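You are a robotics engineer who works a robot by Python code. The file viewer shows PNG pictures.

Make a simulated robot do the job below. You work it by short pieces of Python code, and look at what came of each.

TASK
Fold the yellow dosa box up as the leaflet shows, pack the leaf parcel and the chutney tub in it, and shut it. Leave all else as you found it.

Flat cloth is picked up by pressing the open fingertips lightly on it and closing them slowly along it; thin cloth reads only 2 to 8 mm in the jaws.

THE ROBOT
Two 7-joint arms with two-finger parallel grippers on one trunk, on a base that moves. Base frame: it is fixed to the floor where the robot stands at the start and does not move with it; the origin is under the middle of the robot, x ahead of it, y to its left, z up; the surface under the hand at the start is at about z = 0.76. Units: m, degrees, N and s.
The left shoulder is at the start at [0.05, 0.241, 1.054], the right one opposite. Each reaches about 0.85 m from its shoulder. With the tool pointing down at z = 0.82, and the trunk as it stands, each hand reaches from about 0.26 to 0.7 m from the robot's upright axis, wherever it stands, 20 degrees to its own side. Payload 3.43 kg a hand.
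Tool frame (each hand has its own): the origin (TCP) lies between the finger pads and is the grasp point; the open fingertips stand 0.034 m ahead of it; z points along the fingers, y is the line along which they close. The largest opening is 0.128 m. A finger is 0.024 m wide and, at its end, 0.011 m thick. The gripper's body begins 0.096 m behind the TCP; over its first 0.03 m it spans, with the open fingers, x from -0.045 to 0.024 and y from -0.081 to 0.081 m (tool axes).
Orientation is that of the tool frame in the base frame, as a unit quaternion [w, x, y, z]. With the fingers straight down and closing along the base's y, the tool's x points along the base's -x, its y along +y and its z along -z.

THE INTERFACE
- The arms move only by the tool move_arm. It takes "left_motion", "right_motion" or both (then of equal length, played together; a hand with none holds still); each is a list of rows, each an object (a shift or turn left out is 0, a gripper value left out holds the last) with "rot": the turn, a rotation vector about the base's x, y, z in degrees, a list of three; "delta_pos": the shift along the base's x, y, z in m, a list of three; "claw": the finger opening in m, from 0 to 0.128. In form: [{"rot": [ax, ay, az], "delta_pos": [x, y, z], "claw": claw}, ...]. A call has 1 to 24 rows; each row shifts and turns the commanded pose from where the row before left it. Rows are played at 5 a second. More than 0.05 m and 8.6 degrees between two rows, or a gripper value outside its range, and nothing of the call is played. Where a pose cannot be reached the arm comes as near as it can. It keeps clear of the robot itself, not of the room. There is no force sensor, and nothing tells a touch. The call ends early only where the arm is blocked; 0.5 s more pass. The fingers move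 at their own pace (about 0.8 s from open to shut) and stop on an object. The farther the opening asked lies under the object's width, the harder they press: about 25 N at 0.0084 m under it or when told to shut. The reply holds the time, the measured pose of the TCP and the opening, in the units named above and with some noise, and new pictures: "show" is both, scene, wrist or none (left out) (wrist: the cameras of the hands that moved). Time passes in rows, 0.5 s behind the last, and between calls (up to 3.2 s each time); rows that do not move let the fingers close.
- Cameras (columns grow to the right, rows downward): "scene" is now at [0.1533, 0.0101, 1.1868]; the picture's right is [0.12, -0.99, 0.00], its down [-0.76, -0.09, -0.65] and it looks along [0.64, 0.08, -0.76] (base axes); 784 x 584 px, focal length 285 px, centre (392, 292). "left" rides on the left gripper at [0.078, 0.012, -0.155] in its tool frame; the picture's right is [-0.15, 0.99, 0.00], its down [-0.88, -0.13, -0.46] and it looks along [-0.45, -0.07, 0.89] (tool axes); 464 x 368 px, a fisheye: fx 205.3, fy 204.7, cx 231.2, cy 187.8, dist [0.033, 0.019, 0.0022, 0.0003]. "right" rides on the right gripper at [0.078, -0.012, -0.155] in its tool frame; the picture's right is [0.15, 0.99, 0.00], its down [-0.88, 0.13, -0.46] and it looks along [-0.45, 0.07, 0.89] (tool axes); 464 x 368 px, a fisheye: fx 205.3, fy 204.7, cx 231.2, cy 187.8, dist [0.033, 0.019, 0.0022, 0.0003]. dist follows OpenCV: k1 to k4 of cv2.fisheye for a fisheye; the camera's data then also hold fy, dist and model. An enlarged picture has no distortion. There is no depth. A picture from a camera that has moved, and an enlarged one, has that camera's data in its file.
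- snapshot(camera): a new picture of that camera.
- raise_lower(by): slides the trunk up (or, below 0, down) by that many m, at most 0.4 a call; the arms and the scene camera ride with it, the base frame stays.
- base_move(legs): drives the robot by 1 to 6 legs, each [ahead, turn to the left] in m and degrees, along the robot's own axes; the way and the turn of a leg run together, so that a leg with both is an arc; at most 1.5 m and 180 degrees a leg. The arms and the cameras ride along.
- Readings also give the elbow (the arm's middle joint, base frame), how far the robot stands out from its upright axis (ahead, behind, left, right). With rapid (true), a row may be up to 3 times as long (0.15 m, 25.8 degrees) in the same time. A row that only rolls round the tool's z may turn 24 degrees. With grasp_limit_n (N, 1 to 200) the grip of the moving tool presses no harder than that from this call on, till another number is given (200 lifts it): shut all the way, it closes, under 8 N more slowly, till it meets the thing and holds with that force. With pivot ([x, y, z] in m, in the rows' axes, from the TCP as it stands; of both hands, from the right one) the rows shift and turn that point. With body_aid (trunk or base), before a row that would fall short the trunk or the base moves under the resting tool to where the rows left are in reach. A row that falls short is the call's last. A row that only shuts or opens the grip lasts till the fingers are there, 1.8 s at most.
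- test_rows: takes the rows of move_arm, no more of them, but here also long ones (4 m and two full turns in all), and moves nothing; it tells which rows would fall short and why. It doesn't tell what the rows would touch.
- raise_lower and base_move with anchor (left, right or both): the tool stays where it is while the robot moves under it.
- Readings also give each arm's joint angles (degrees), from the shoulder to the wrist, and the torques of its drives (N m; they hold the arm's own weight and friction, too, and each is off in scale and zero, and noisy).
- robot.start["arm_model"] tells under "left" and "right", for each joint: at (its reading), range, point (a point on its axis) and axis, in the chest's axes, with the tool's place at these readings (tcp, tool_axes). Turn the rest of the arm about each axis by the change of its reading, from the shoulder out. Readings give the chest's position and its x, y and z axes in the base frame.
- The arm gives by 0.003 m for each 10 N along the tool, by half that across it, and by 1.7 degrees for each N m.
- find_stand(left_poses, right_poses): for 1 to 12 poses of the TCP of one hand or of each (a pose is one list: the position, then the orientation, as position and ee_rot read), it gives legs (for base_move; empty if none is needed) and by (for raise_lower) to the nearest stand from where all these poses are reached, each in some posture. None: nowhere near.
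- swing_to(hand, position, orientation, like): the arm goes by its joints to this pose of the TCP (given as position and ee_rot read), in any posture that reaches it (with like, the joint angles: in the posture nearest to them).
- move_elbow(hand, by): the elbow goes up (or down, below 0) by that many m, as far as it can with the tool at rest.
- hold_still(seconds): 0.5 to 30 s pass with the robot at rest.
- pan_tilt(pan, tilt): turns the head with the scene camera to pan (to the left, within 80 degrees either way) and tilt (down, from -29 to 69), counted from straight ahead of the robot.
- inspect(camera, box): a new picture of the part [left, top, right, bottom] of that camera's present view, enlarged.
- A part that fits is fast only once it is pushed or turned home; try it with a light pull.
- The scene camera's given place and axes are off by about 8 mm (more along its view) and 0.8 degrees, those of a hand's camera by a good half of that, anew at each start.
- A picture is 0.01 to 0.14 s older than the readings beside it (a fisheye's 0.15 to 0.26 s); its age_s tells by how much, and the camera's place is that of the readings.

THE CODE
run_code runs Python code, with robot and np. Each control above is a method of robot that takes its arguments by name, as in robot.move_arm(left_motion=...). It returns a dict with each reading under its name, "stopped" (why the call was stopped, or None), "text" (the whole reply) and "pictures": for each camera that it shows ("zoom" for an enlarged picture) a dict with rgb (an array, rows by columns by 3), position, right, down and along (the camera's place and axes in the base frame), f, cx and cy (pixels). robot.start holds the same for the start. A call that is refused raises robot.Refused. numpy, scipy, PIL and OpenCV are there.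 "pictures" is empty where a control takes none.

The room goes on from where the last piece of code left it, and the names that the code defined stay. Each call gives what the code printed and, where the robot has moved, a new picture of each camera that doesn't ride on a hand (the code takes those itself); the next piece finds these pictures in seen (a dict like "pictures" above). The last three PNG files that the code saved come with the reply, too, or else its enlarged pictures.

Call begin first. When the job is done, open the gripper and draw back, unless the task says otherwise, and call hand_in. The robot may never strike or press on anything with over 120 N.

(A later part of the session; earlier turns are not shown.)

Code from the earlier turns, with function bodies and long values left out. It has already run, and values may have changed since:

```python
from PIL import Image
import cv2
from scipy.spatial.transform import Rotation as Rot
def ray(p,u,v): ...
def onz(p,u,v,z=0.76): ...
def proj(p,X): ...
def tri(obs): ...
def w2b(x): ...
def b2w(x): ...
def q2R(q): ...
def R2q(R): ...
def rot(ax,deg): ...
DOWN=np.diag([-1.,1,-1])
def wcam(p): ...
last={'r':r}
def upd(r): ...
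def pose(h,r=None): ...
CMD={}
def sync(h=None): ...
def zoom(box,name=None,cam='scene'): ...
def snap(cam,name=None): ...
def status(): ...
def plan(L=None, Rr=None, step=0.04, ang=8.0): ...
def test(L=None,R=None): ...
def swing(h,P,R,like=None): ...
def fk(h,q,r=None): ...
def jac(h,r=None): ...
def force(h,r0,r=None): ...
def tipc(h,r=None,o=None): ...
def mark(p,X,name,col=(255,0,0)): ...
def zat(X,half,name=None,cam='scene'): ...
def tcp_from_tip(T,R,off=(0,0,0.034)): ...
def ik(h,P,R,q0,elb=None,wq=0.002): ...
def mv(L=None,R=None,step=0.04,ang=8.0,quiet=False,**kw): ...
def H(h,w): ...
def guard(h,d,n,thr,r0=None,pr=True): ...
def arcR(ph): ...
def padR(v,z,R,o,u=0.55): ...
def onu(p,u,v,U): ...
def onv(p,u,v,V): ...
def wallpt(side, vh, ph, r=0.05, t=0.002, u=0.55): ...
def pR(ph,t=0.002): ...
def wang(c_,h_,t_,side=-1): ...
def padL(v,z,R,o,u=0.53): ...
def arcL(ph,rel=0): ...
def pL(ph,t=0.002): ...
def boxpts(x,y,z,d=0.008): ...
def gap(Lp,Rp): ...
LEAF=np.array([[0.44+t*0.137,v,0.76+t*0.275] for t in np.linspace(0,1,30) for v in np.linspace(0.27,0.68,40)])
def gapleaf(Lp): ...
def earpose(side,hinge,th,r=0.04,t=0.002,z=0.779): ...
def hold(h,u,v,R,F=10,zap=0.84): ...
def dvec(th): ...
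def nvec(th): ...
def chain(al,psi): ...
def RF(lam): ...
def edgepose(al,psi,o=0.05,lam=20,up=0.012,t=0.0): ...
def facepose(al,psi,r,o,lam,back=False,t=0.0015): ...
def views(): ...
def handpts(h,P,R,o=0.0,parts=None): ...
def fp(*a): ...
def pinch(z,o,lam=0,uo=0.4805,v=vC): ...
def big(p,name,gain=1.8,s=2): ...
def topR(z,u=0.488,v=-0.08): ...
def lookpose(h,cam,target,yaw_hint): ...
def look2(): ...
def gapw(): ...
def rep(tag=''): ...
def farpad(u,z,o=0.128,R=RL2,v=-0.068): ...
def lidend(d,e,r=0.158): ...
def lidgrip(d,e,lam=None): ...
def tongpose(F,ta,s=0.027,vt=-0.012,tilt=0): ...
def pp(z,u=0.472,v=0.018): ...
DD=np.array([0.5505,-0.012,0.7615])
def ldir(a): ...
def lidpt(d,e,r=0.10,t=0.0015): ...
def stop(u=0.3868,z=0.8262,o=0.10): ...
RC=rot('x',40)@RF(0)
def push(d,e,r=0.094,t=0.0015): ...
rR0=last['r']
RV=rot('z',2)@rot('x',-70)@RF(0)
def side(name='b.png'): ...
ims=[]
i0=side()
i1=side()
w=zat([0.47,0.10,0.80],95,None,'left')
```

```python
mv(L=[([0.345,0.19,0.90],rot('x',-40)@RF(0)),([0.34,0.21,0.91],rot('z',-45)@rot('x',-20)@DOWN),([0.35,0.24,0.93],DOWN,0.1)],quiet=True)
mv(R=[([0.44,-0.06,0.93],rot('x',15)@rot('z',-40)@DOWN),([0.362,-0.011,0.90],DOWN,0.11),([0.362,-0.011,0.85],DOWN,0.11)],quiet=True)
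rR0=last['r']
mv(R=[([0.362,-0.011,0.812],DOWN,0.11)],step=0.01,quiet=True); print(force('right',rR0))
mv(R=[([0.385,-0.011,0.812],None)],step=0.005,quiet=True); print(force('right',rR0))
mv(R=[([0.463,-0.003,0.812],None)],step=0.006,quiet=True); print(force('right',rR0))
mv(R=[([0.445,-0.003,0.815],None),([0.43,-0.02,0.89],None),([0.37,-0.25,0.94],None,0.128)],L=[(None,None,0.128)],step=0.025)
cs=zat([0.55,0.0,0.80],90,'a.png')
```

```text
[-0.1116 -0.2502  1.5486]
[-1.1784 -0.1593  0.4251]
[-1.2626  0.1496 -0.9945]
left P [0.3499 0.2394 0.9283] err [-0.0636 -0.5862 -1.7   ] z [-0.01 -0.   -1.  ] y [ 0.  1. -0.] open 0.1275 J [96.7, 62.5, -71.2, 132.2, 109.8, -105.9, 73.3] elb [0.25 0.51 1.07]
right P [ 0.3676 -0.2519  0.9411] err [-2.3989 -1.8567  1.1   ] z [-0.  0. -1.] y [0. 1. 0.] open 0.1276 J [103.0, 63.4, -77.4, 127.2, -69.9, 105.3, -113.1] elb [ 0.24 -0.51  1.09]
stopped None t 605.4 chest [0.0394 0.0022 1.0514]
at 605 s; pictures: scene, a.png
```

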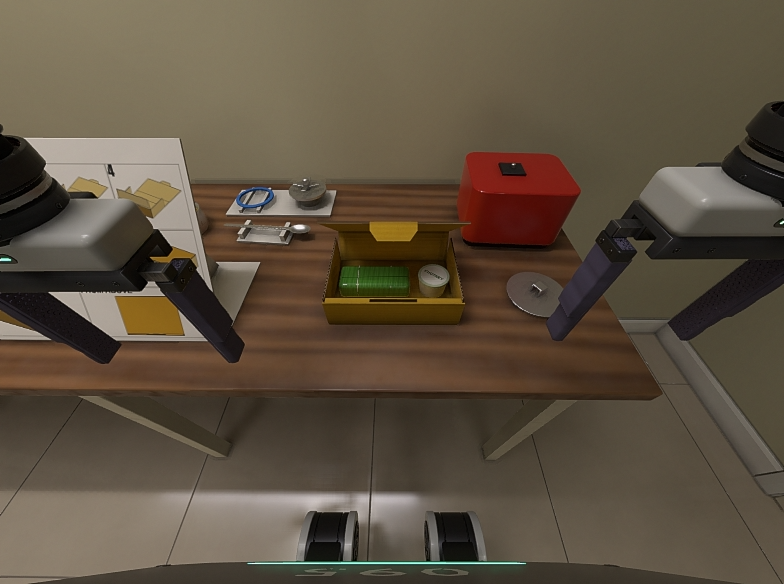

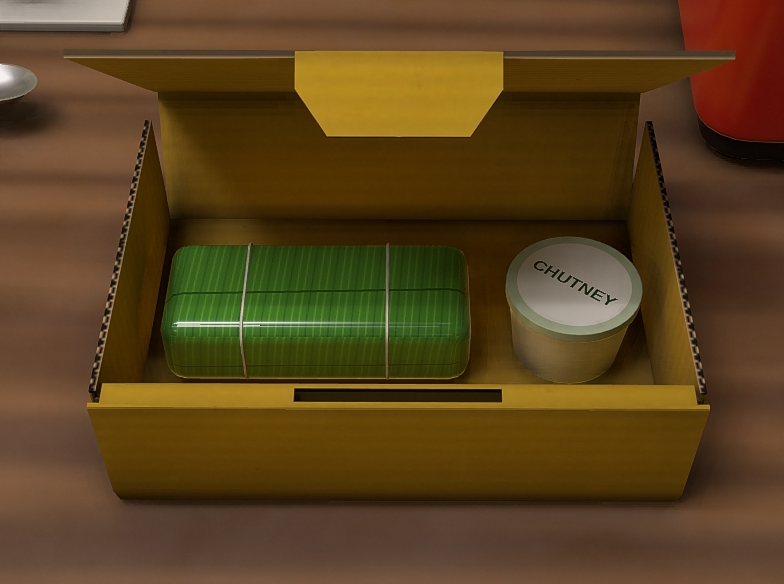

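```python
import inspect as _i
status()
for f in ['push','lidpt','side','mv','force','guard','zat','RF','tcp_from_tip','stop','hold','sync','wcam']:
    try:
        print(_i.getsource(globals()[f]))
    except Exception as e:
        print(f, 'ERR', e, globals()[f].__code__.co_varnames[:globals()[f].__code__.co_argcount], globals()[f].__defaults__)
s=snap('scene','s_now')
```

```text
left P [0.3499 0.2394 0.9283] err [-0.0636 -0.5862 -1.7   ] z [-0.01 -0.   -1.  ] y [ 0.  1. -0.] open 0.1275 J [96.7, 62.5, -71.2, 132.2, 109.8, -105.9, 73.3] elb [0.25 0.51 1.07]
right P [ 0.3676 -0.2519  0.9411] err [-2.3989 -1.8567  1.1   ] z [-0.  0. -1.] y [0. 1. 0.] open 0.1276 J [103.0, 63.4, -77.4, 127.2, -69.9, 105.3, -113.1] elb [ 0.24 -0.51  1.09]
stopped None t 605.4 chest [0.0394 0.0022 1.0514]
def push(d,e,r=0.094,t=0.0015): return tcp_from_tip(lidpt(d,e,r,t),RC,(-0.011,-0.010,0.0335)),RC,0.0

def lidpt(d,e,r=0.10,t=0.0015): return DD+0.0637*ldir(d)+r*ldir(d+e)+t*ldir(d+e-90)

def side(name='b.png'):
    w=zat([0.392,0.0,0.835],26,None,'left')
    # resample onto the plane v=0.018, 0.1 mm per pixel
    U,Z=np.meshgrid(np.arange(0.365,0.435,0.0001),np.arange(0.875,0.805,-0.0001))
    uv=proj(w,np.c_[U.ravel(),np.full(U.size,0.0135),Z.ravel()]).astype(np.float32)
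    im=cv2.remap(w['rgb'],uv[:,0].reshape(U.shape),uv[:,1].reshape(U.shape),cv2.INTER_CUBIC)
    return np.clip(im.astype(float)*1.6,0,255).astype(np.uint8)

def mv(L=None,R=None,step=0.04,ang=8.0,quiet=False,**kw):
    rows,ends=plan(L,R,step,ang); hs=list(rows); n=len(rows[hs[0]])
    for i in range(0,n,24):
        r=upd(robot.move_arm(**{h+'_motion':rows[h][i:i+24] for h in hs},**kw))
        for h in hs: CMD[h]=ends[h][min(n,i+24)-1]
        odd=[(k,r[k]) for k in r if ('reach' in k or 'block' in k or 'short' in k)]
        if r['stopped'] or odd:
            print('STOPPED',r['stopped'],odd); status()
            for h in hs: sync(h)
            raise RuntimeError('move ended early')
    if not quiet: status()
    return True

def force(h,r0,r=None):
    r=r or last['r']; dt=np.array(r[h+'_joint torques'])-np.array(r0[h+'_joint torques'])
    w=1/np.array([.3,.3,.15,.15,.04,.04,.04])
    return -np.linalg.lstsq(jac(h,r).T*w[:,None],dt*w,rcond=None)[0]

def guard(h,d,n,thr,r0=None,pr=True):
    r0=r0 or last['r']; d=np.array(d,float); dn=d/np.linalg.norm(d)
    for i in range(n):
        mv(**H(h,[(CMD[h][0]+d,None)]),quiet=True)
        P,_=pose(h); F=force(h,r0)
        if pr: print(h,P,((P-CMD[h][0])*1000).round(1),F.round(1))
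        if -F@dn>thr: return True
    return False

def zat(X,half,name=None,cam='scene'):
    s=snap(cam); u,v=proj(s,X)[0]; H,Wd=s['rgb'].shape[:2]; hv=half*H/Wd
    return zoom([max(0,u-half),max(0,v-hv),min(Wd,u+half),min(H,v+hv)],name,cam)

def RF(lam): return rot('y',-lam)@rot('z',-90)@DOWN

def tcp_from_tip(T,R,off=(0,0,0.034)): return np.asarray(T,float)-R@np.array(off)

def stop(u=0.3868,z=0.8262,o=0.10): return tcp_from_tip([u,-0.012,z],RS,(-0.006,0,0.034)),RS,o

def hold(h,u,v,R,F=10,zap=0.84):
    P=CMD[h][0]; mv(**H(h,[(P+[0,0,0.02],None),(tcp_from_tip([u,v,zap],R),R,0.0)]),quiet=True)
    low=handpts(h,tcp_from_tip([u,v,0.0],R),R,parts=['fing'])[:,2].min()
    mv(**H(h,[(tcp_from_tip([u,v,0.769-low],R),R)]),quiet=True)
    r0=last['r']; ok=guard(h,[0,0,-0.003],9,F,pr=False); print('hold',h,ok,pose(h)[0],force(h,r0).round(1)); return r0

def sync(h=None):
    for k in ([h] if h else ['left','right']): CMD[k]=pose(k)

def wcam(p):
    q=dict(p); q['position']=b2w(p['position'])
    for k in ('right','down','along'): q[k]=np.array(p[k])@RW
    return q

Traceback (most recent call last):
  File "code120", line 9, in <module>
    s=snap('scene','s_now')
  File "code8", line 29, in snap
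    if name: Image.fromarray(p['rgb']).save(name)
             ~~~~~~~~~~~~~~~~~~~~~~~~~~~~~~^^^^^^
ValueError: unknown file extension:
at 605 s; pictures: none, as the robot has not moved
```

```python
s=snap('scene','s_now.png')
cs=zat([0.56,0,0.85],120,'z_now.png')
print(DD, RC, RV)
```

```text
[ 0.5505 -0.012   0.7615] [[-0.      1.      0.    ]
 [ 0.766   0.      0.6428]
 [ 0.6428  0.     -0.766 ]] [[-0.0119  0.9994  0.0328]
 [ 0.3418  0.0349 -0.9391]
 [-0.9397 -0.     -0.342 ]]
at 605 s; pictures: s_now.png, z_now.png
```

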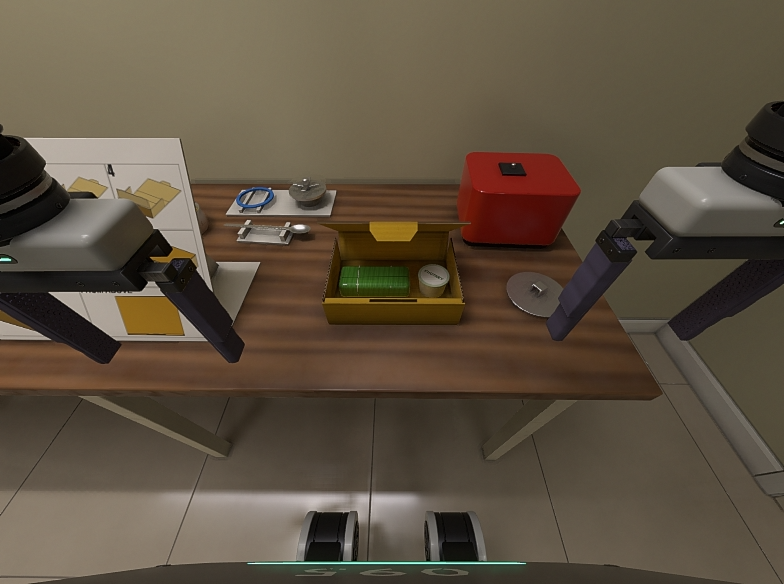

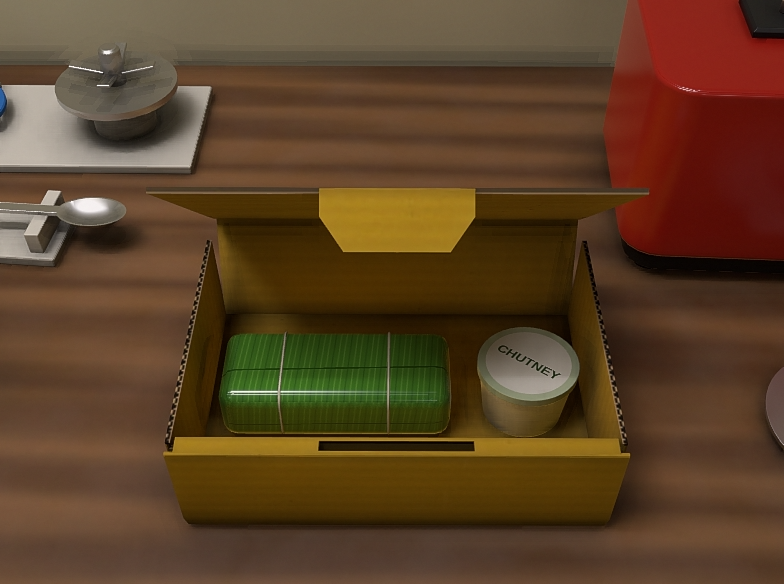

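```python
import os
print([f for f in os.listdir('.') if f.endswith('.png')], os.getcwd())
mv(L=[([0.30,0.42,0.86],None)],quiet=True) if False else None
w=snap('left','l_now.png')
```

```text
['z_now.png', 'leaf.png', 'a.png', 'c.png', 's_now.png', 'b.png'] /workdir/runs/start0
at 605 s; pictures: l_now.png
```

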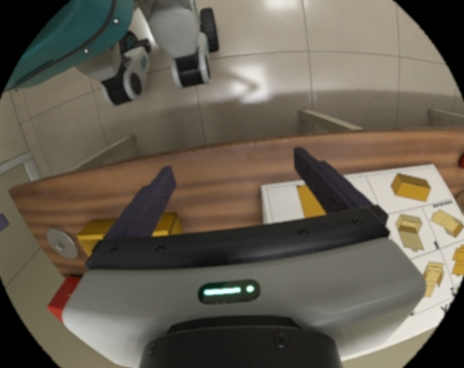

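```python
im=Image.open('leaf.png'); print(im.size); im.save('leaf2.png')
```

```text
(784, 584)
at 605 s; pictures: leaf2.png
```

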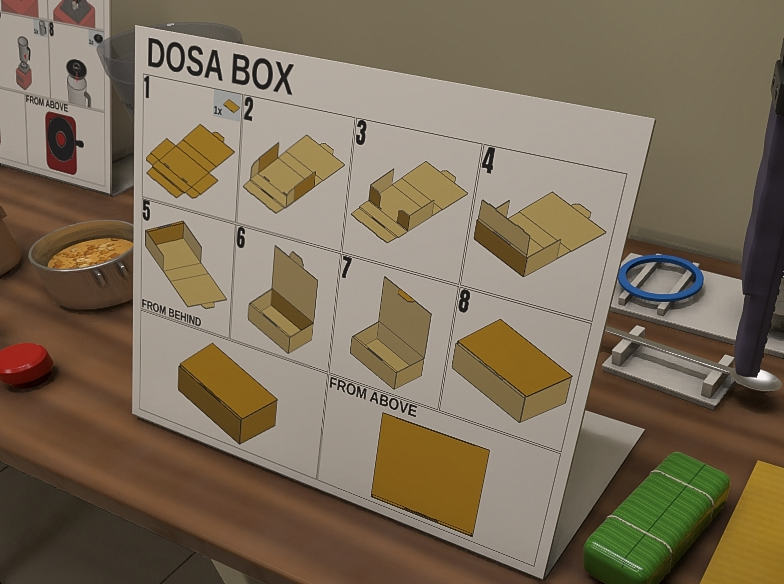

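```python
print('Dl',onz(cs,226,313,0.7625),'Dr',onz(cs,570,314,0.7625))
print('front top',onz(cs,165,456,0.8255),onz(cs,629,457,0.8255))
print('slot',onz(cs,319,441,0.8255),onz(cs,474,441,0.8255),onz(cs,319,451,0.8255),onz(cs,474,451,0.8255))
print('rear tops',onz(cs,208,241,0.8255),onz(cs,585,241,0.8255))
print('front bottom',onz(cs,187,524,0.76),onz(cs,609,526,0.76))
print(LEAF.min(0),LEAF.max(0))
for yaw in (2,8,12,16,20):
  for P in ([0.40,0.175,0.885],[0.42,0.175,0.885],[0.44,0.175,0.885],[0.44,0.16,0.885]):
    R=rot('z',yaw)@rot('x',-70)@RF(0); P=np.array(P)
    cam=P+R@np.array([0.078,0.012,-0.155])
    print(yaw,P,gapleaf((P,R)),cam.round(3))
print({k:last['r'][k] for k in last['r'] if 'stand' in k or 'out' in k})
```

```text
Dl [0.6369 0.109  0.7625] Dr [ 0.6352 -0.1156  0.7625]
front top [0.4704 0.1115 0.8255] [ 0.4691 -0.1141  0.8255]
slot [0.4795 0.0371 0.8255] [ 0.4793 -0.0393  0.8255] [0.4733 0.0368 0.8255] [ 0.473  -0.039   0.8255]
rear tops [0.6328 0.1107 0.8255] [ 0.6321 -0.1149  0.8255]
front bottom [0.4744 0.1124 0.76  ] [ 0.4723 -0.1165  0.76  ]
[0.44 0.27 0.76] [0.577 0.68  1.035]
2 [0.4   0.175 0.885] 0.025 [0.406 0.348 0.865]
2 [0.42  0.175 0.885] 0.008 [0.426 0.348 0.865]
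2 [0.44  0.175 0.885] 0.002 [0.446 0.348 0.865]
2 [0.44  0.16  0.885] 0.002 [0.446 0.333 0.865]
8 [0.4   0.175 0.885] 0.035 [0.388 0.347 0.865]
8 [0.42  0.175 0.885] 0.018 [0.408 0.347 0.865]
8 [0.44  0.175 0.885] 0.002 [0.428 0.347 0.865]
8 [0.44  0.16  0.885] 0.004 [0.428 0.332 0.865]
12 [0.4   0.175 0.885] 0.042 [0.376 0.346 0.865]
12 [0.42  0.175 0.885] 0.024 [0.396 0.346 0.865]
12 [0.44  0.175 0.885] 0.006 [0.416 0.346 0.865]
12 [0.44  0.16  0.885] 0.007 [0.416 0.331 0.865]
16 [0.4   0.175 0.885] 0.049 [0.364 0.344 0.865]
16 [0.42  0.175 0.885] 0.031 [0.384 0.344 0.865]
16 [0.44  0.175 0.885] 0.014 [0.404 0.344 0.865]
16 [0.44  0.16  0.885] 0.014 [0.404 0.329 0.865]
20 [0.4   0.175 0.885] 0.057 [0.352 0.341 0.865]
20 [0.42  0.175 0.885] 0.039 [0.372 0.341 0.865]
20 [0.44  0.175 0.885] 0.021 [0.392 0.341 0.865]
20 [0.44  0.16  0.885] 0.021 [0.392 0.326 0.865]
{"left joints allow a turn about the tool's z of": [240.0, -100.0], "right joints allow a turn about the tool's z of": [290.0, -60.0], 'stands out': [0.375, 0.28, 0.57, 0.573]}
at 605 s; pictures: none, as the robot has not moved
```

```python
r=upd(robot.base_move(legs=[[0.065,0]])); sync(); status()
RV2=rot('z',6)@rot('x',-70)@RF(0)
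PV=np.array([0.395,0.175,0.885])
print(gapleaf((PV,RV2)))
P0,R0=CMD['left']
print(Rot.from_matrix(RV2@R0.T).as_rotvec()*57.3)
test(L=[([0.36,0.22,0.95],R0),([0.36,0.22,0.95],RF(0)),([0.36,0.19,0.92],RV2),(PV,RV2)])
```

```text
left P [0.4145 0.239  0.9289] err [0. 0. 0.] z [ 0.  0. -1.] y [0. 1. 0.] open 0.1275 J [96.8, 62.5, -71.1, 132.4, 109.7, -105.8, 73.4] elb [0.31 0.51 1.07]
right P [ 0.4329 -0.2503  0.9409] err [0. 0. 0.] z [-0. -0. -1.] y [ 0.  1. -0.] open 0.1276 J [103.0, 63.2, -77.5, 127.1, -70.0, 105.4, -112.9] elb [ 0.3  -0.51  1.09]
stopped None t 606.5 chest [0.1042 0.0033 1.0515]
0.036
[-50.8148 -56.3969 -72.5162]
every row is in reach
at 607 s; pictures: scene
```

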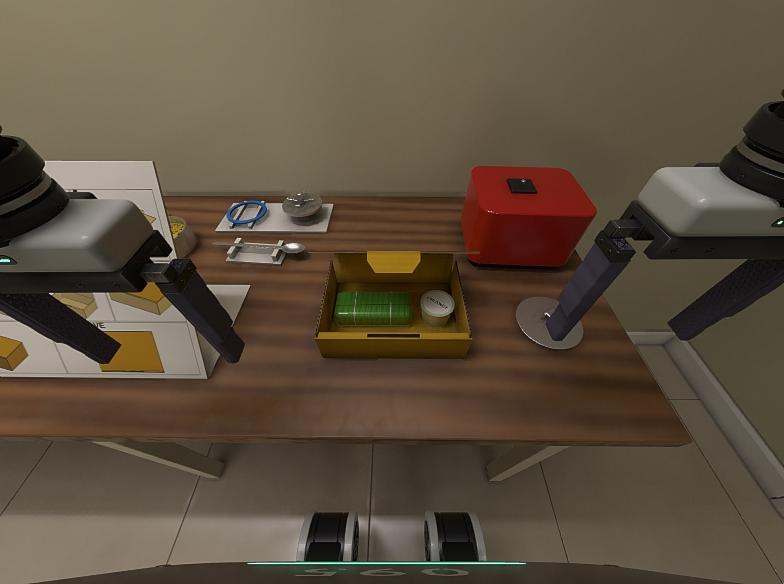

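```python
mv(L=[([0.37,0.20,0.95],R0,0.06),([0.37,0.20,0.95],RF(0)),([0.37,0.18,0.92],RV2),(PV,RV2)])
w=snap('left','a.png')
wz=zat([0.56,0.05,0.85],110,'b.png','left')
cs=zat([0.56,0,0.85],110,'c.png')
```

```text
left P [0.394  0.1735 0.8859] err [-0.9929 -1.5259  0.9   ] z [ 0.1  -0.93 -0.35] y [ 0.99  0.1  -0.  ] open 0.0606 J [74.3, 98.4, -94.7, 133.5, 154.9, -44.8, -93.0] elb [0.13 0.55 1.05]
right P [ 0.4329 -0.2504  0.9412] err [ 0.0331 -0.0944  0.3   ] z [-0. -0. -1.] y [ 0.  1. -0.] open 0.1276 J [103.4, 63.1, -77.4, 126.9, -69.6, 105.7, -112.9] elb [ 0.3  -0.51  1.09]
stopped None t 612.4 chest [0.1038 0.0032 1.0475]
at 612 s; pictures: scene, a.png, b.png, c.png
```

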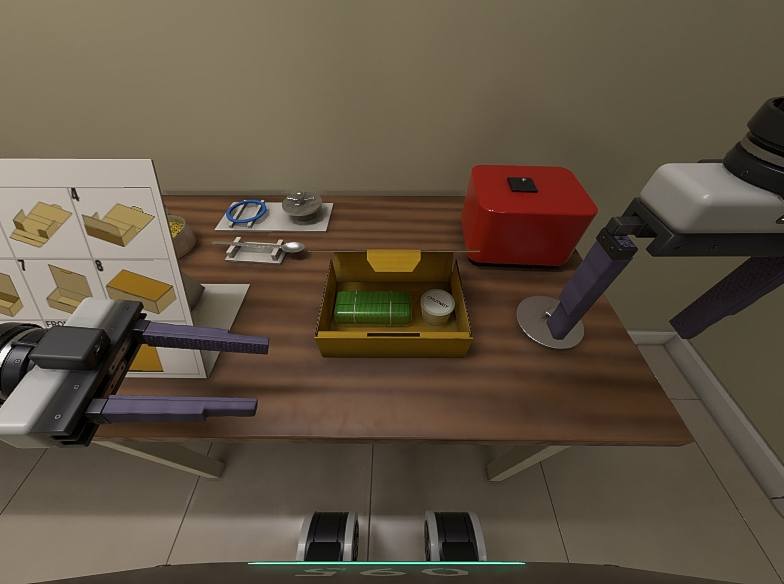

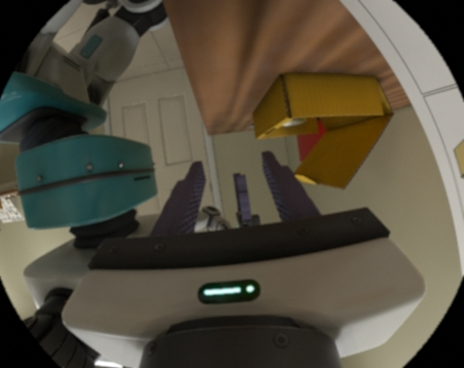

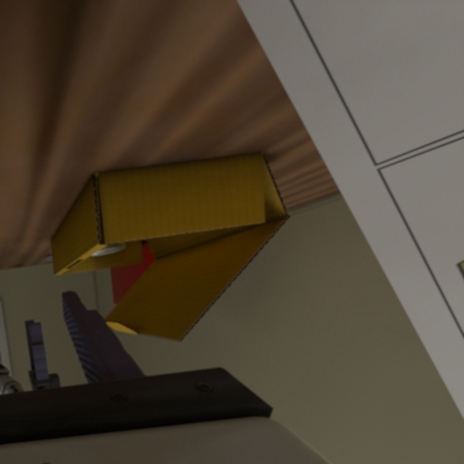

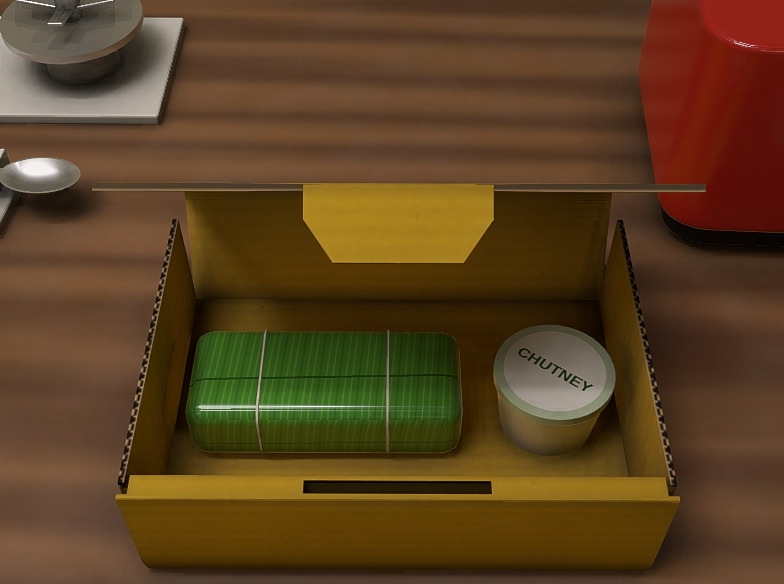

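```python
for n,(a,b) in dict(D=(264,154),E=(288,215),F=(181,340),fb=(96,172),ft=(103,243),rt=(266,222)).items(): print(n,onv(wz,a,b,0.111))
print(tri([(wz,181,340),(cs,93,188)]),tri([(wz,288,215),(cs,186,192)]),tri([(wz,103,243),(cs,117,497)]))
print('slot',onz(cs,304,481,0.8255),onz(cs,491,481,0.8255),onz(cs,304,493,0.8255),onz(cs,491,493,0.8255))
print('D',onz(cs,198,299,0.7625),onz(cs,599,300,0.7625))
def rect(v,u0,u1,z0,z1,res,X,half,gain=1.6,grid=None):
    w=zat(X,half,None,'left')
    U,Z=np.meshgrid(np.arange(u0,u1,res),np.arange(z1,z0,-res))
    uv=proj(w,np.c_[U.ravel(),np.full(U.size,v),Z.ravel()]).astype(np.float32)
    im=cv2.remap(w['rgb'],uv[:,0].reshape(U.shape),uv[:,1].reshape(U.shape),cv2.INTER_CUBIC)
    return np.clip(im.astype(float)*gain,0,255).astype(np.uint8)
im=rect(0.111,0.44,0.70,0.75,0.97,0.00033,[0.56,0.08,0.85],85); Image.fromarray(im).save('a.png')
```

```text
D [0.6329 0.111  0.7617]
E [0.654  0.111  0.8161]
F [0.5465 0.111  0.9162]
fb [0.4817 0.111  0.7595]
ft [0.4817 0.111  0.8191]
rt [0.633  0.111  0.8197]
(array([0.5481, 0.1129, 0.9188]), array([0.0036, 0.0036])) (array([0.66  , 0.1081, 0.8172]), array([0.0026, 0.0026])) (array([0.4783, 0.1149, 0.8187]), array([0.0021, 0.0021]))
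slot [0.479  0.0368 0.8255] [ 0.4788 -0.0396  0.8255] [0.4734 0.0365 0.8255] [ 0.4731 -0.0392  0.8255]
D [0.6362 0.1081 0.7625] [ 0.6347 -0.1145  0.7625]
at 612 s; pictures: a.png
```

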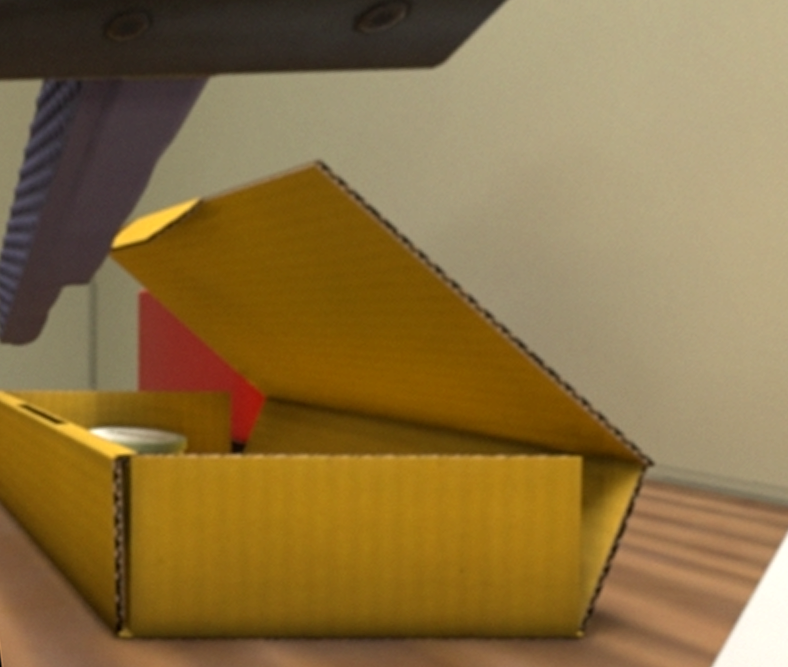

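```python
DD=np.array([0.6375,-0.005,0.7615])
RP=rot('y',-10)@DOWN
def push2(d,e,r=0.045,t=0.0015): return tcp_from_tip(lidpt(d,e,r,t),RP,(0.0115,0,0.0337)),RP,0.0
A=push2(69,68,t=0.012); print(A[0], push2(66,98)[0], push2(90,90)[0])
way=[([0.46,-0.22,1.01],RP,0.0),([0.64,-0.005,1.01],RP,0.0),(A[0]+[0,0,0.03],RP,0.0),A]
test(R=way+[push2(66,98),push2(90,90,0.06)])
print(gap(CMD['left'],(A[0],RP)))
mv(R=way)
def sidev(name='a.png',v=0.089):
    im=rect(v,0.44,0.72,0.74,0.96,0.00036,[0.56,0.08,0.85],85); Image.fromarray(im).save(name); return im
sidev();
```

```text
[ 0.6411 -0.005   0.8956] [ 0.626  -0.005   0.8687] [ 0.598  -0.005   0.8619]
every row is in reach
0.215
left P [0.3943 0.1744 0.8857] err [-0.691  -0.5725  0.7   ] z [ 0.1  -0.93 -0.34] y [0.99 0.1  0.  ] open 0.0606 J [74.1, 98.3, -94.9, 133.5, 154.8, -44.5, -93.3] elb [0.13 0.55 1.06]
right P [ 0.6409 -0.0059  0.8951] err [-0.203  -0.9152 -0.5202] z [ 0.18 -0.   -0.98] y [ 0.  1. -0.] open 0.0001 J [101.0, 9.1, -91.6, 74.6, -88.7, 88.7, -114.6] elb [ 0.46 -0.27  1.11]
stopped None t 615.9 chest [0.1033 0.0022 1.0515]
at 616 s; pictures: scene, a.png
```

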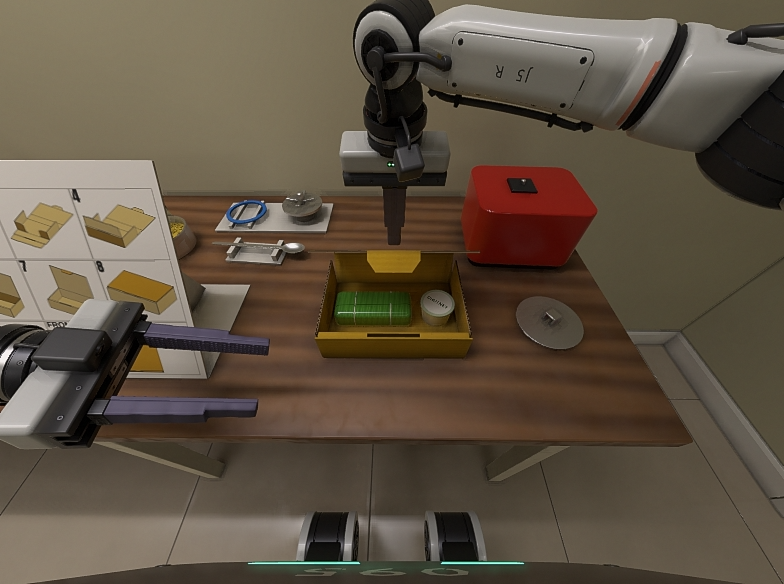

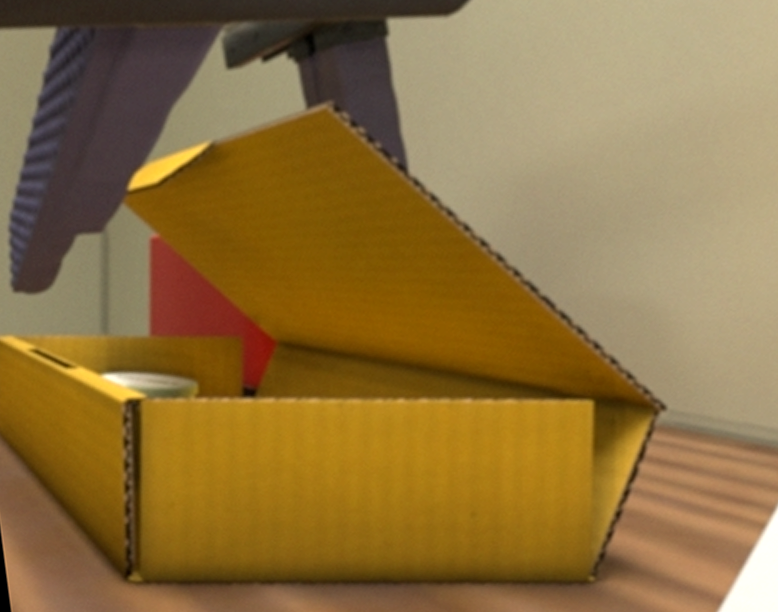

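```python
r0=last['r']
mv(R=[push2(69.5,67.5,t=0.004),push2(69.5,70),push2(69.5,76),push2(69,82)],step=0.004,quiet=True)
print(pose('right')[0],force('right',r0).round(1)); sidev('a.png')
mv(R=[push2(68.5,87),push2(68,91)],step=0.003,quiet=True)
print(pose('right')[0],force('right',r0).round(1)); sidev('b.png');
```

```text
[ 0.6263 -0.0049  0.88  ] [-0.7  0.   2.4]
[ 0.6244 -0.0047  0.8731] [-1.3 -0.2  3.3]
at 619 s; pictures: scene, a.png, b.png
```

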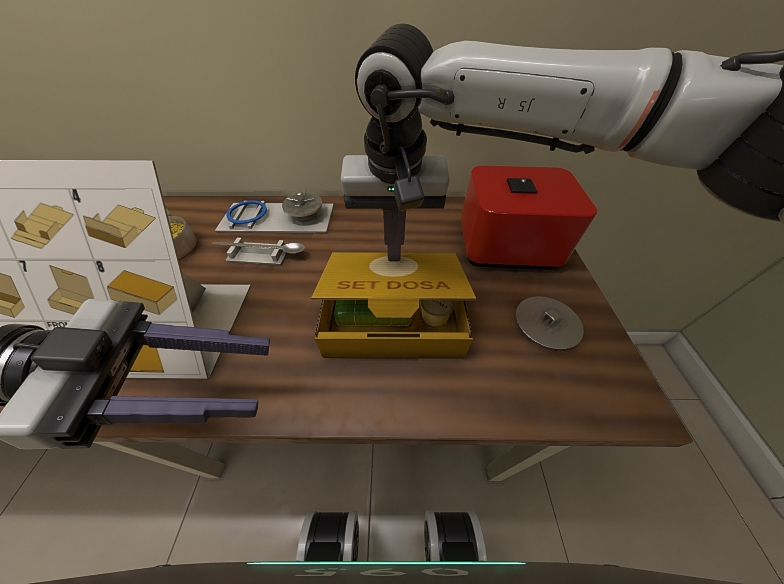

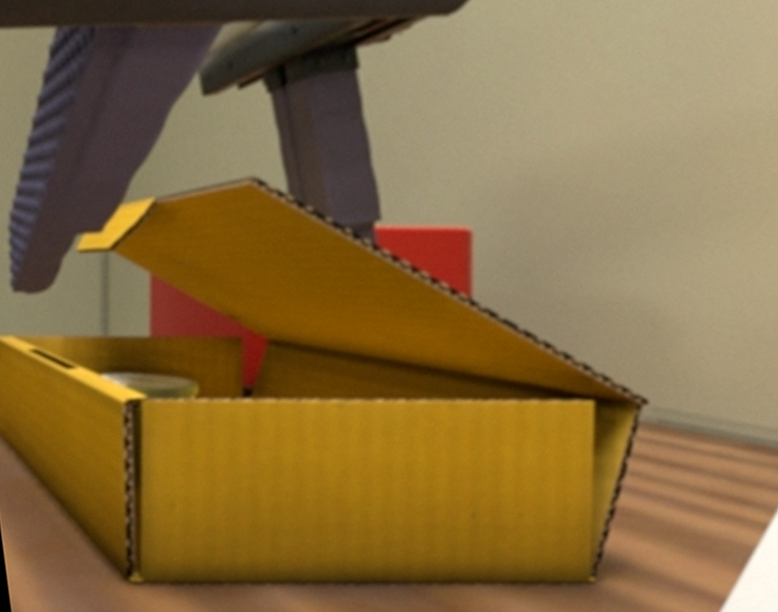

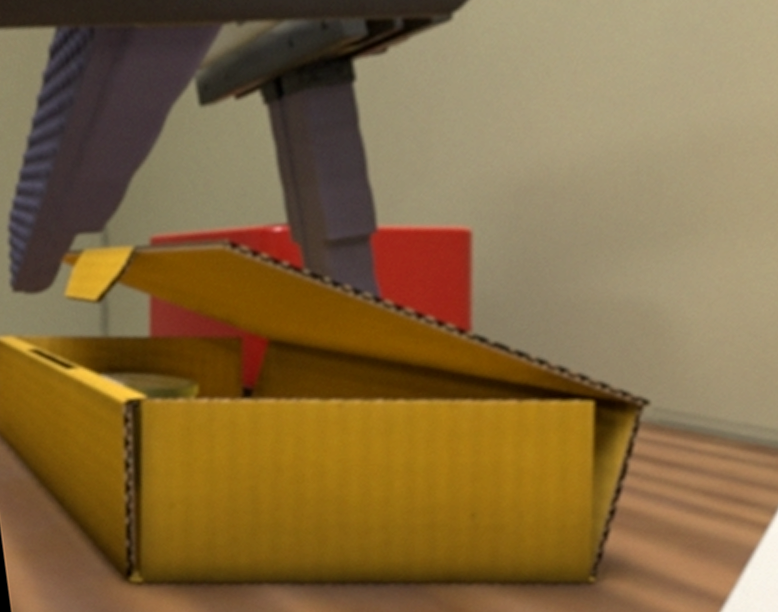

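```python
print(push2(75.4,83.5,0.036)[0],CMD['right'][0])
mv(R=[push2(73,88,0.036),push2(71,92,0.036)],step=0.002,quiet=True)
print(pose('right')[0],force('right',r0).round(1)); sidev('a.png')
mv(R=[push2(69,95,0.036),push2(68,97,0.036)],step=0.002,quiet=True)
print(pose('right')[0],force('right',r0).round(1)); sidev('b.png');
```

```text
[ 0.626  -0.005   0.8727] [ 0.6254 -0.005   0.8733]
[ 0.6292 -0.0056  0.8687] [-1.5 -0.5  4.1]
[ 0.6316 -0.0052  0.8665] [-1.7 -0.8  4.1]
at 621 s; pictures: scene, a.png, b.png
```

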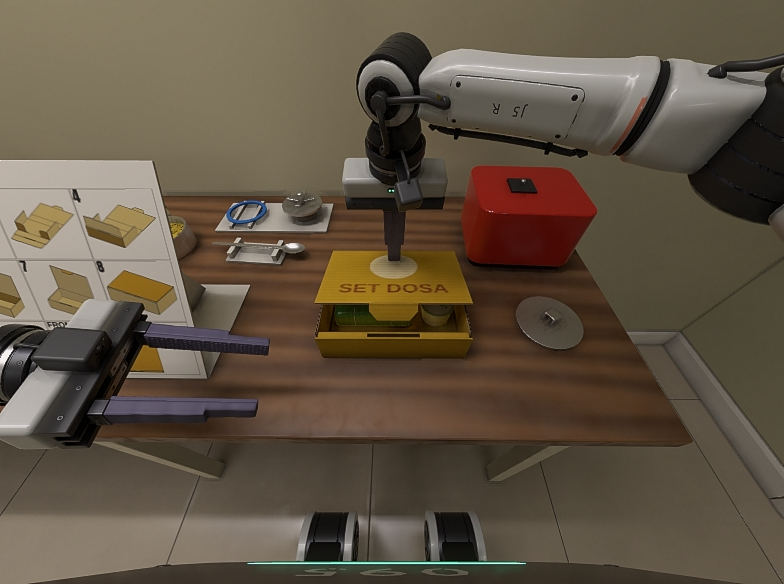

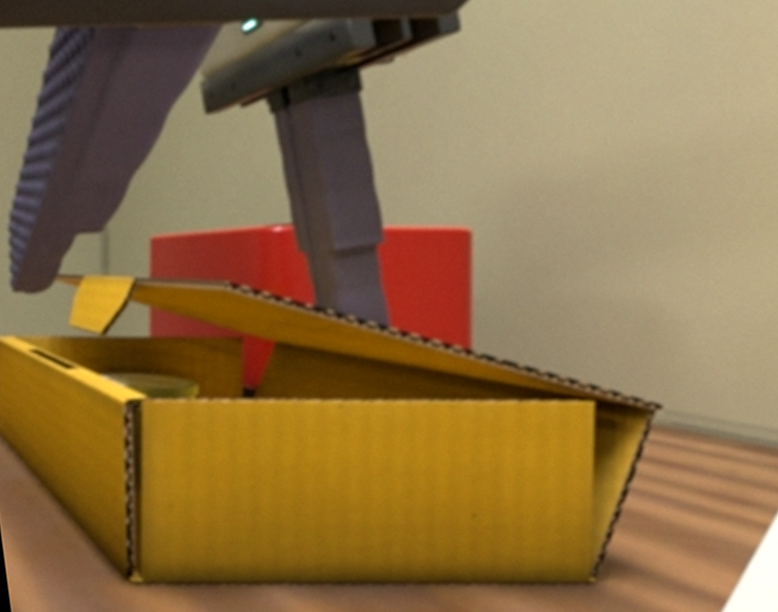

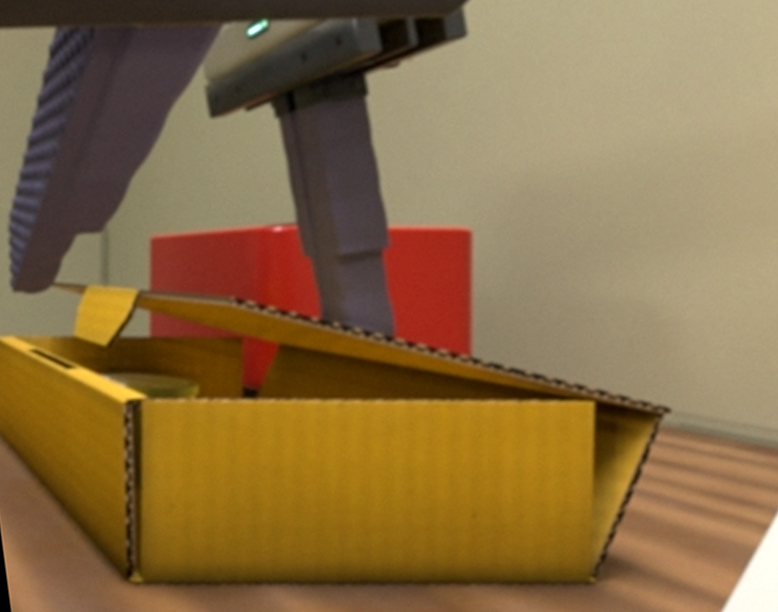

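```python
mv(R=[push2(66,99,0.036),push2(64,100.5,0.036),push2(62.5,101.7,0.036)],step=0.002,quiet=True)
print(pose('right')[0],force('right',r0).round(1)); sidev('a.png')
robot.hold_still(seconds=1.0)
mv(R=[push2(66,97,0.036),push2(70,94,0.036),push2(74,91,0.036),push2(77,89,0.036)],step=0.002,quiet=True)
print(pose('right')[0],force('right',r0).round(1)); sidev('b.png')
cs=zat([0.478,0,0.83],50,'c.png')
```

```text
[ 0.6377 -0.0043  0.8646] [-1.7 -1.1  4.2]
[ 0.6219 -0.0045  0.8697] [-0.1 -0.   1.2]
at 626 s; pictures: scene, a.png, b.png, c.png
```

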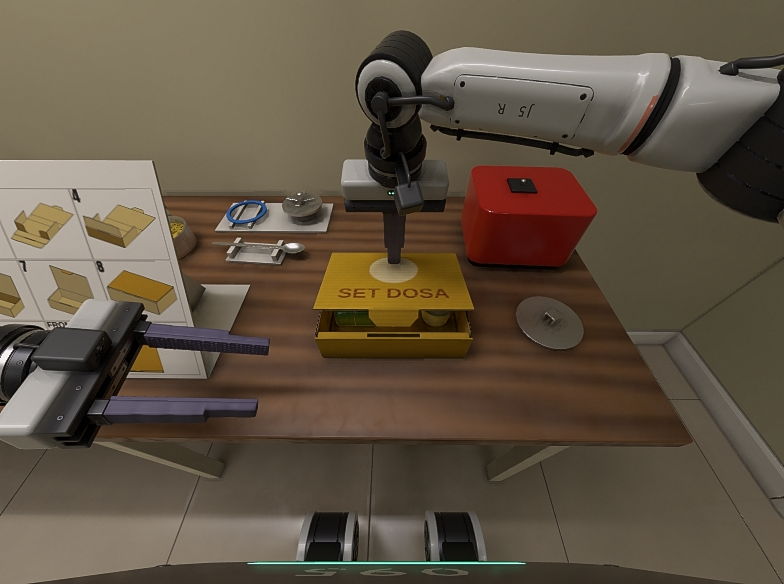

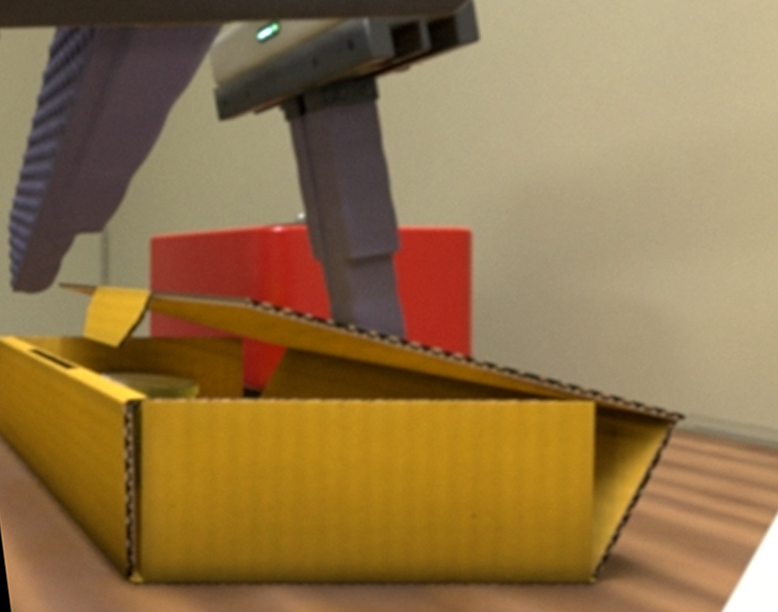

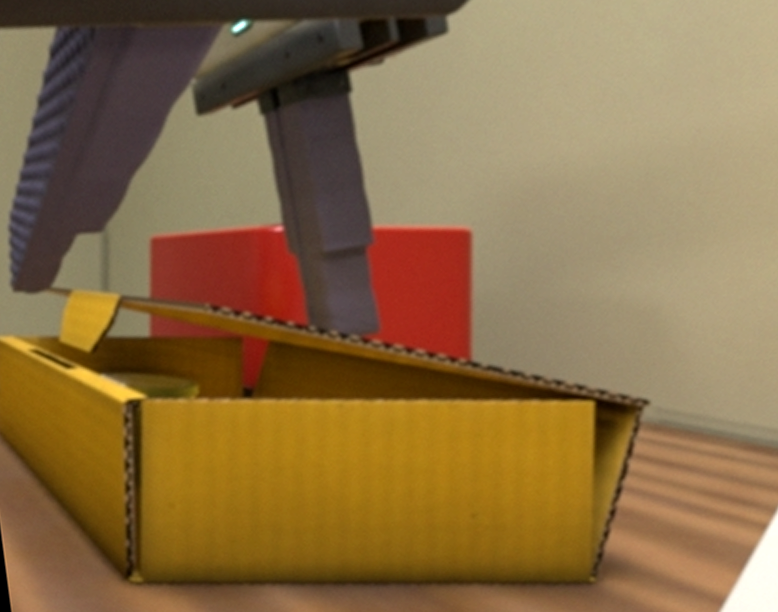

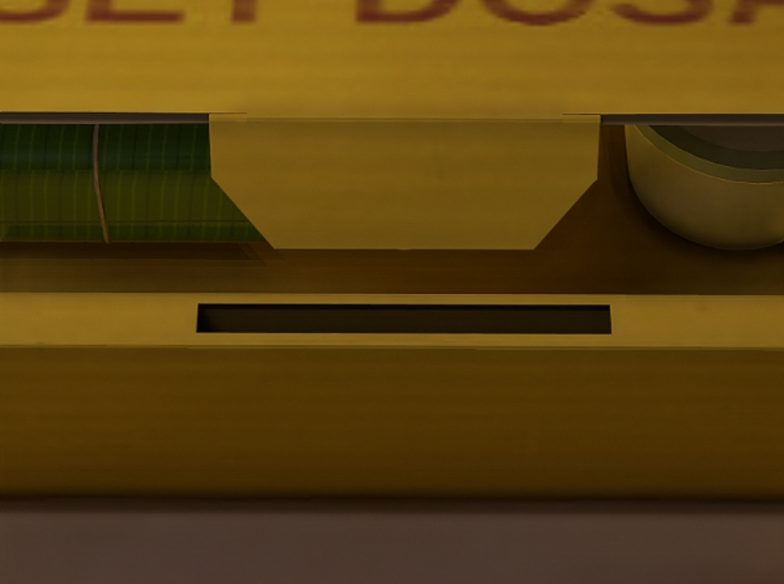

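```python
wz=zat([0.485,-0.01,0.835],28,None,'left')
def up(w,name,k=2,g=1.5):
    im=np.clip(w['rgb'].astype(float)*g,0,255).astype(np.uint8)[::-1,:]
    Image.fromarray(im).resize((im.shape[1]*k,im.shape[0]*k),Image.BICUBIC).save(name); print(im.shape)
up(wz,'a.png')
```

```text
(464, 464, 3)
at 626 s; pictures: a.png
```

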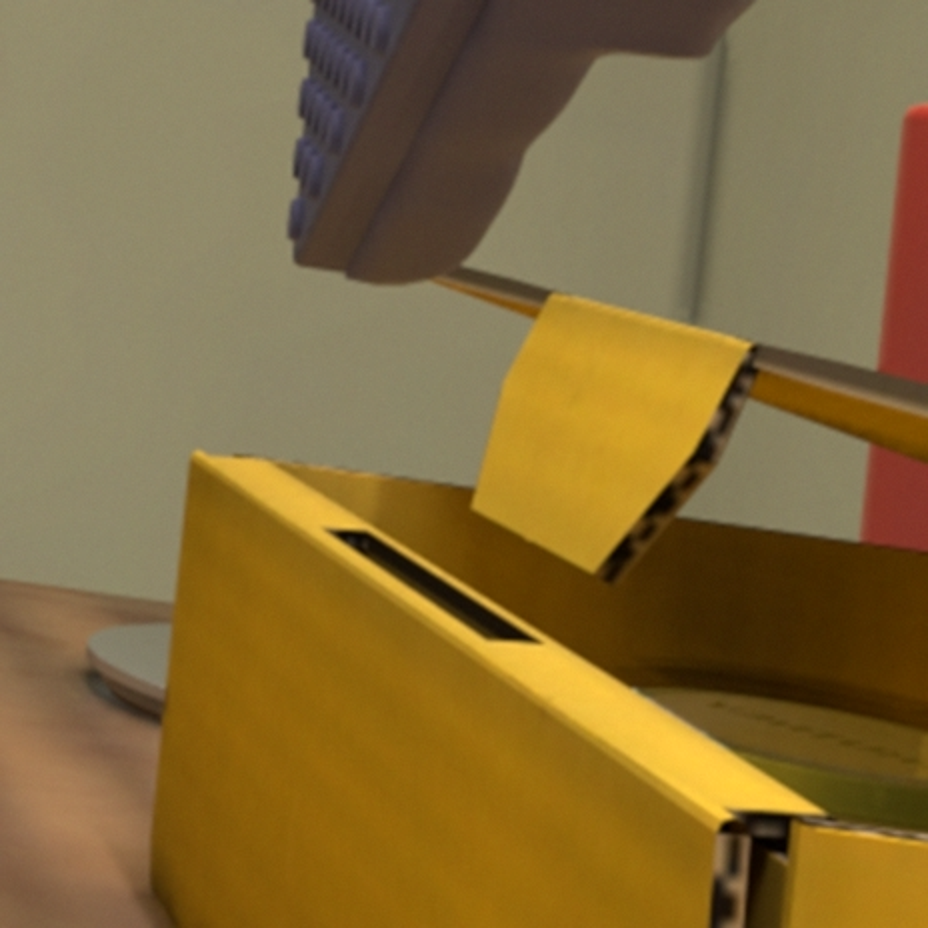

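```python
def lp(x,y,v,dl=0.022,w=None): 
    w=w or wz
    return onv(w,(x+0.5)/2-0.5,463-((y+0.5)/2-0.5),v-dl)
for dl in (0.010,0.022):
    print(dl)
    for n,(x,y,v) in dict(nf=(487,641,.037),nr=(543,643,.037),ff=(324,529,-.039),fr=(362,531,-.039),tn=(597,573,.0226),tni=(612,582,.0226),tf=(472,507,-.025),root=(752,346,.034),rootf=(553,293,-.036)).items(): print(' ',n,lp(x,y,v,dl))
```

```text
0.01
  nf [0.4818 0.027  0.8184]
  nr [0.4875 0.027  0.8189]
  ff [ 0.4815 -0.049   0.8183]
  fr [ 0.4862 -0.049   0.8186]
  tn [0.4968 0.0126 0.8248]
  tni [0.4985 0.0126 0.8241]
  tf [ 0.4958 -0.035   0.8249]
  root [0.5067 0.024  0.8511]
  rootf [ 0.506  -0.046   0.8512]
0.022
  nf [0.4852 0.015  0.8167]
  nr [0.4911 0.015  0.8172]
  ff [ 0.4842 -0.061   0.8168]
  fr [ 0.4892 -0.061   0.8172]
  tn [0.5006 0.0006 0.8234]
  tni [0.5023 0.0006 0.8226]
  tf [ 0.4992 -0.047   0.8236]
  root [0.511  0.012  0.8505]
  rootf [ 0.5096 -0.058   0.8508]
at 626 s; pictures: none, as the robot has not moved
```

```python
def close(name=None):
    global wz
    wz=zat([0.485,-0.01,0.835],28,None,'left')
    U,Z=np.meshgrid(np.arange(0.468,0.528,0.0001),np.arange(0.858,0.805,-0.0001))
    uv=proj(wz,np.c_[U.ravel(),np.full(U.size,0.0006),Z.ravel()]).astype(np.float32)
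    im=cv2.remap(wz['rgb'],uv[:,0].reshape(U.shape),uv[:,1].reshape(U.shape),cv2.INTER_CUBIC)
    im=np.ascontiguousarray(np.clip(im.astype(float)*1.5,0,255).astype(np.uint8))
    for u in (0.4850,0.4907): cv2.circle(im,(int((u-0.468)*1e4),int((0.858-0.8170)*1e4)),2,(0,255,255),-1)
    if name: Image.fromarray(im).save(name)
    return im
def stepR(du,dz):
    mv(R=[(CMD['right'][0]+[du/1000,0,dz/1000],None)],step=0.0015,quiet=True)
    print(pose('right')[0],((pose('right')[0]-CMD['right'][0])*1000).round(1),force('right',r0).round(1))
stepR(-4,0.6); i1=close()
stepR(-3,0.0); i2=close()
Image.fromarray(np.hstack([i1,i2])).save('a.png'); sidev('b.png');
```

```text
[ 0.6182 -0.0068  0.8688] [-0.6 -1.8 -0.7] [ 0.  -0.1  1. ]
[ 0.6163 -0.0054  0.8704] [ 0.6 -0.4  0.9] [0.3 0.  0.4]
at 627 s; pictures: scene, a.png, b.png
```

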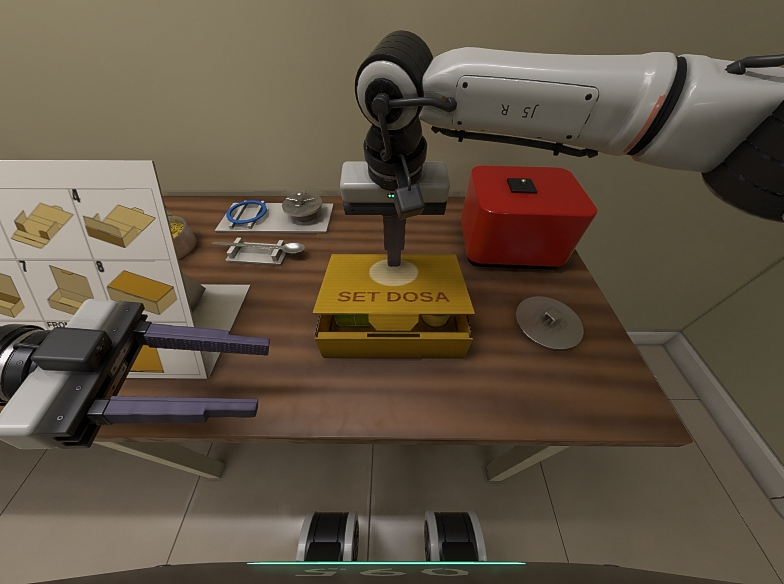

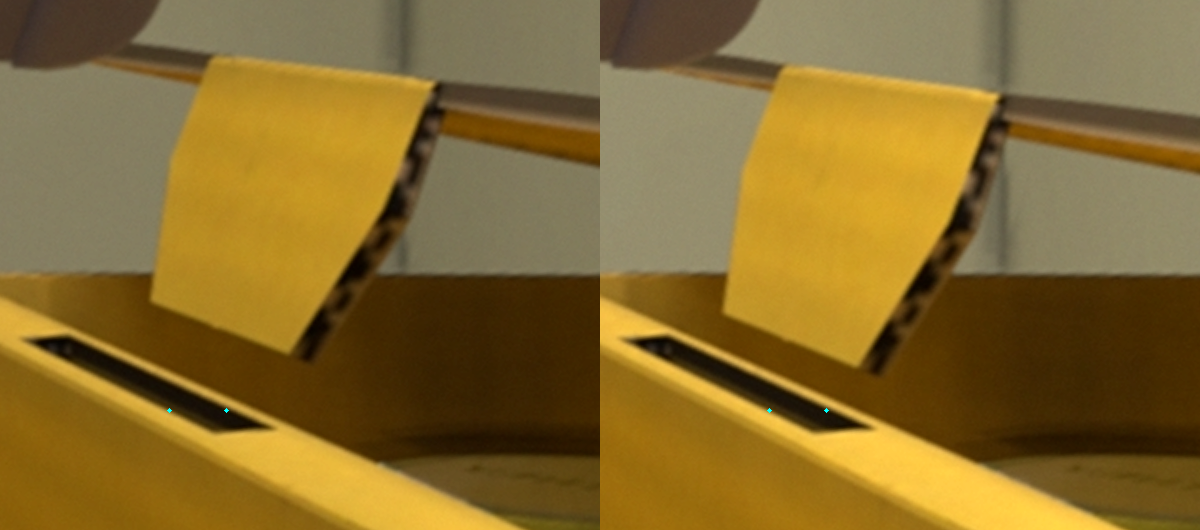

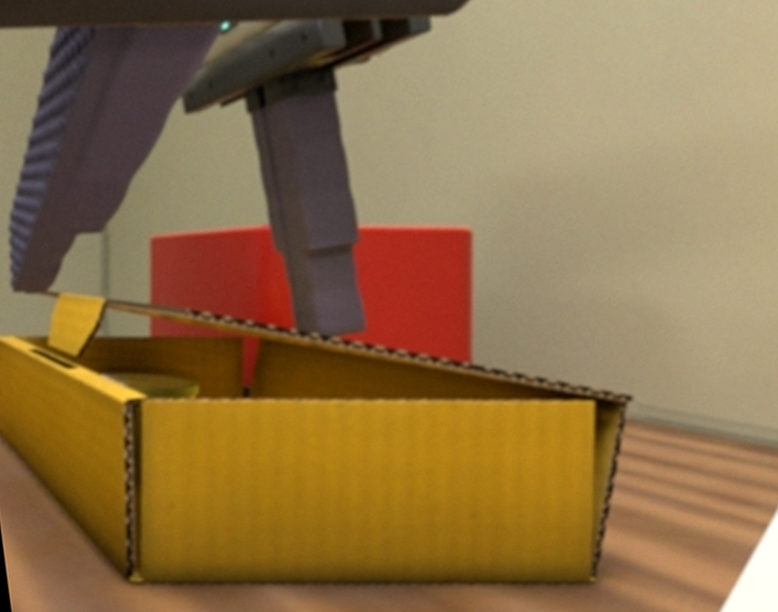

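```python
stepR(-3,0.1); i1=close()
stepR(-2.5,0.1); i2=close()
Image.fromarray(np.hstack([i1,i2])).save('a.png'); sidev('b.png');
```

```text
[ 0.6128 -0.005   0.8692] [ 0.1 -0.  -0.4] [ 0.2 -0.2  0.6]
[ 0.6099 -0.005   0.8704] [-0.3  0.   0.7] [-0.  -0.1  1. ]
at 629 s; pictures: scene, a.png, b.png
```

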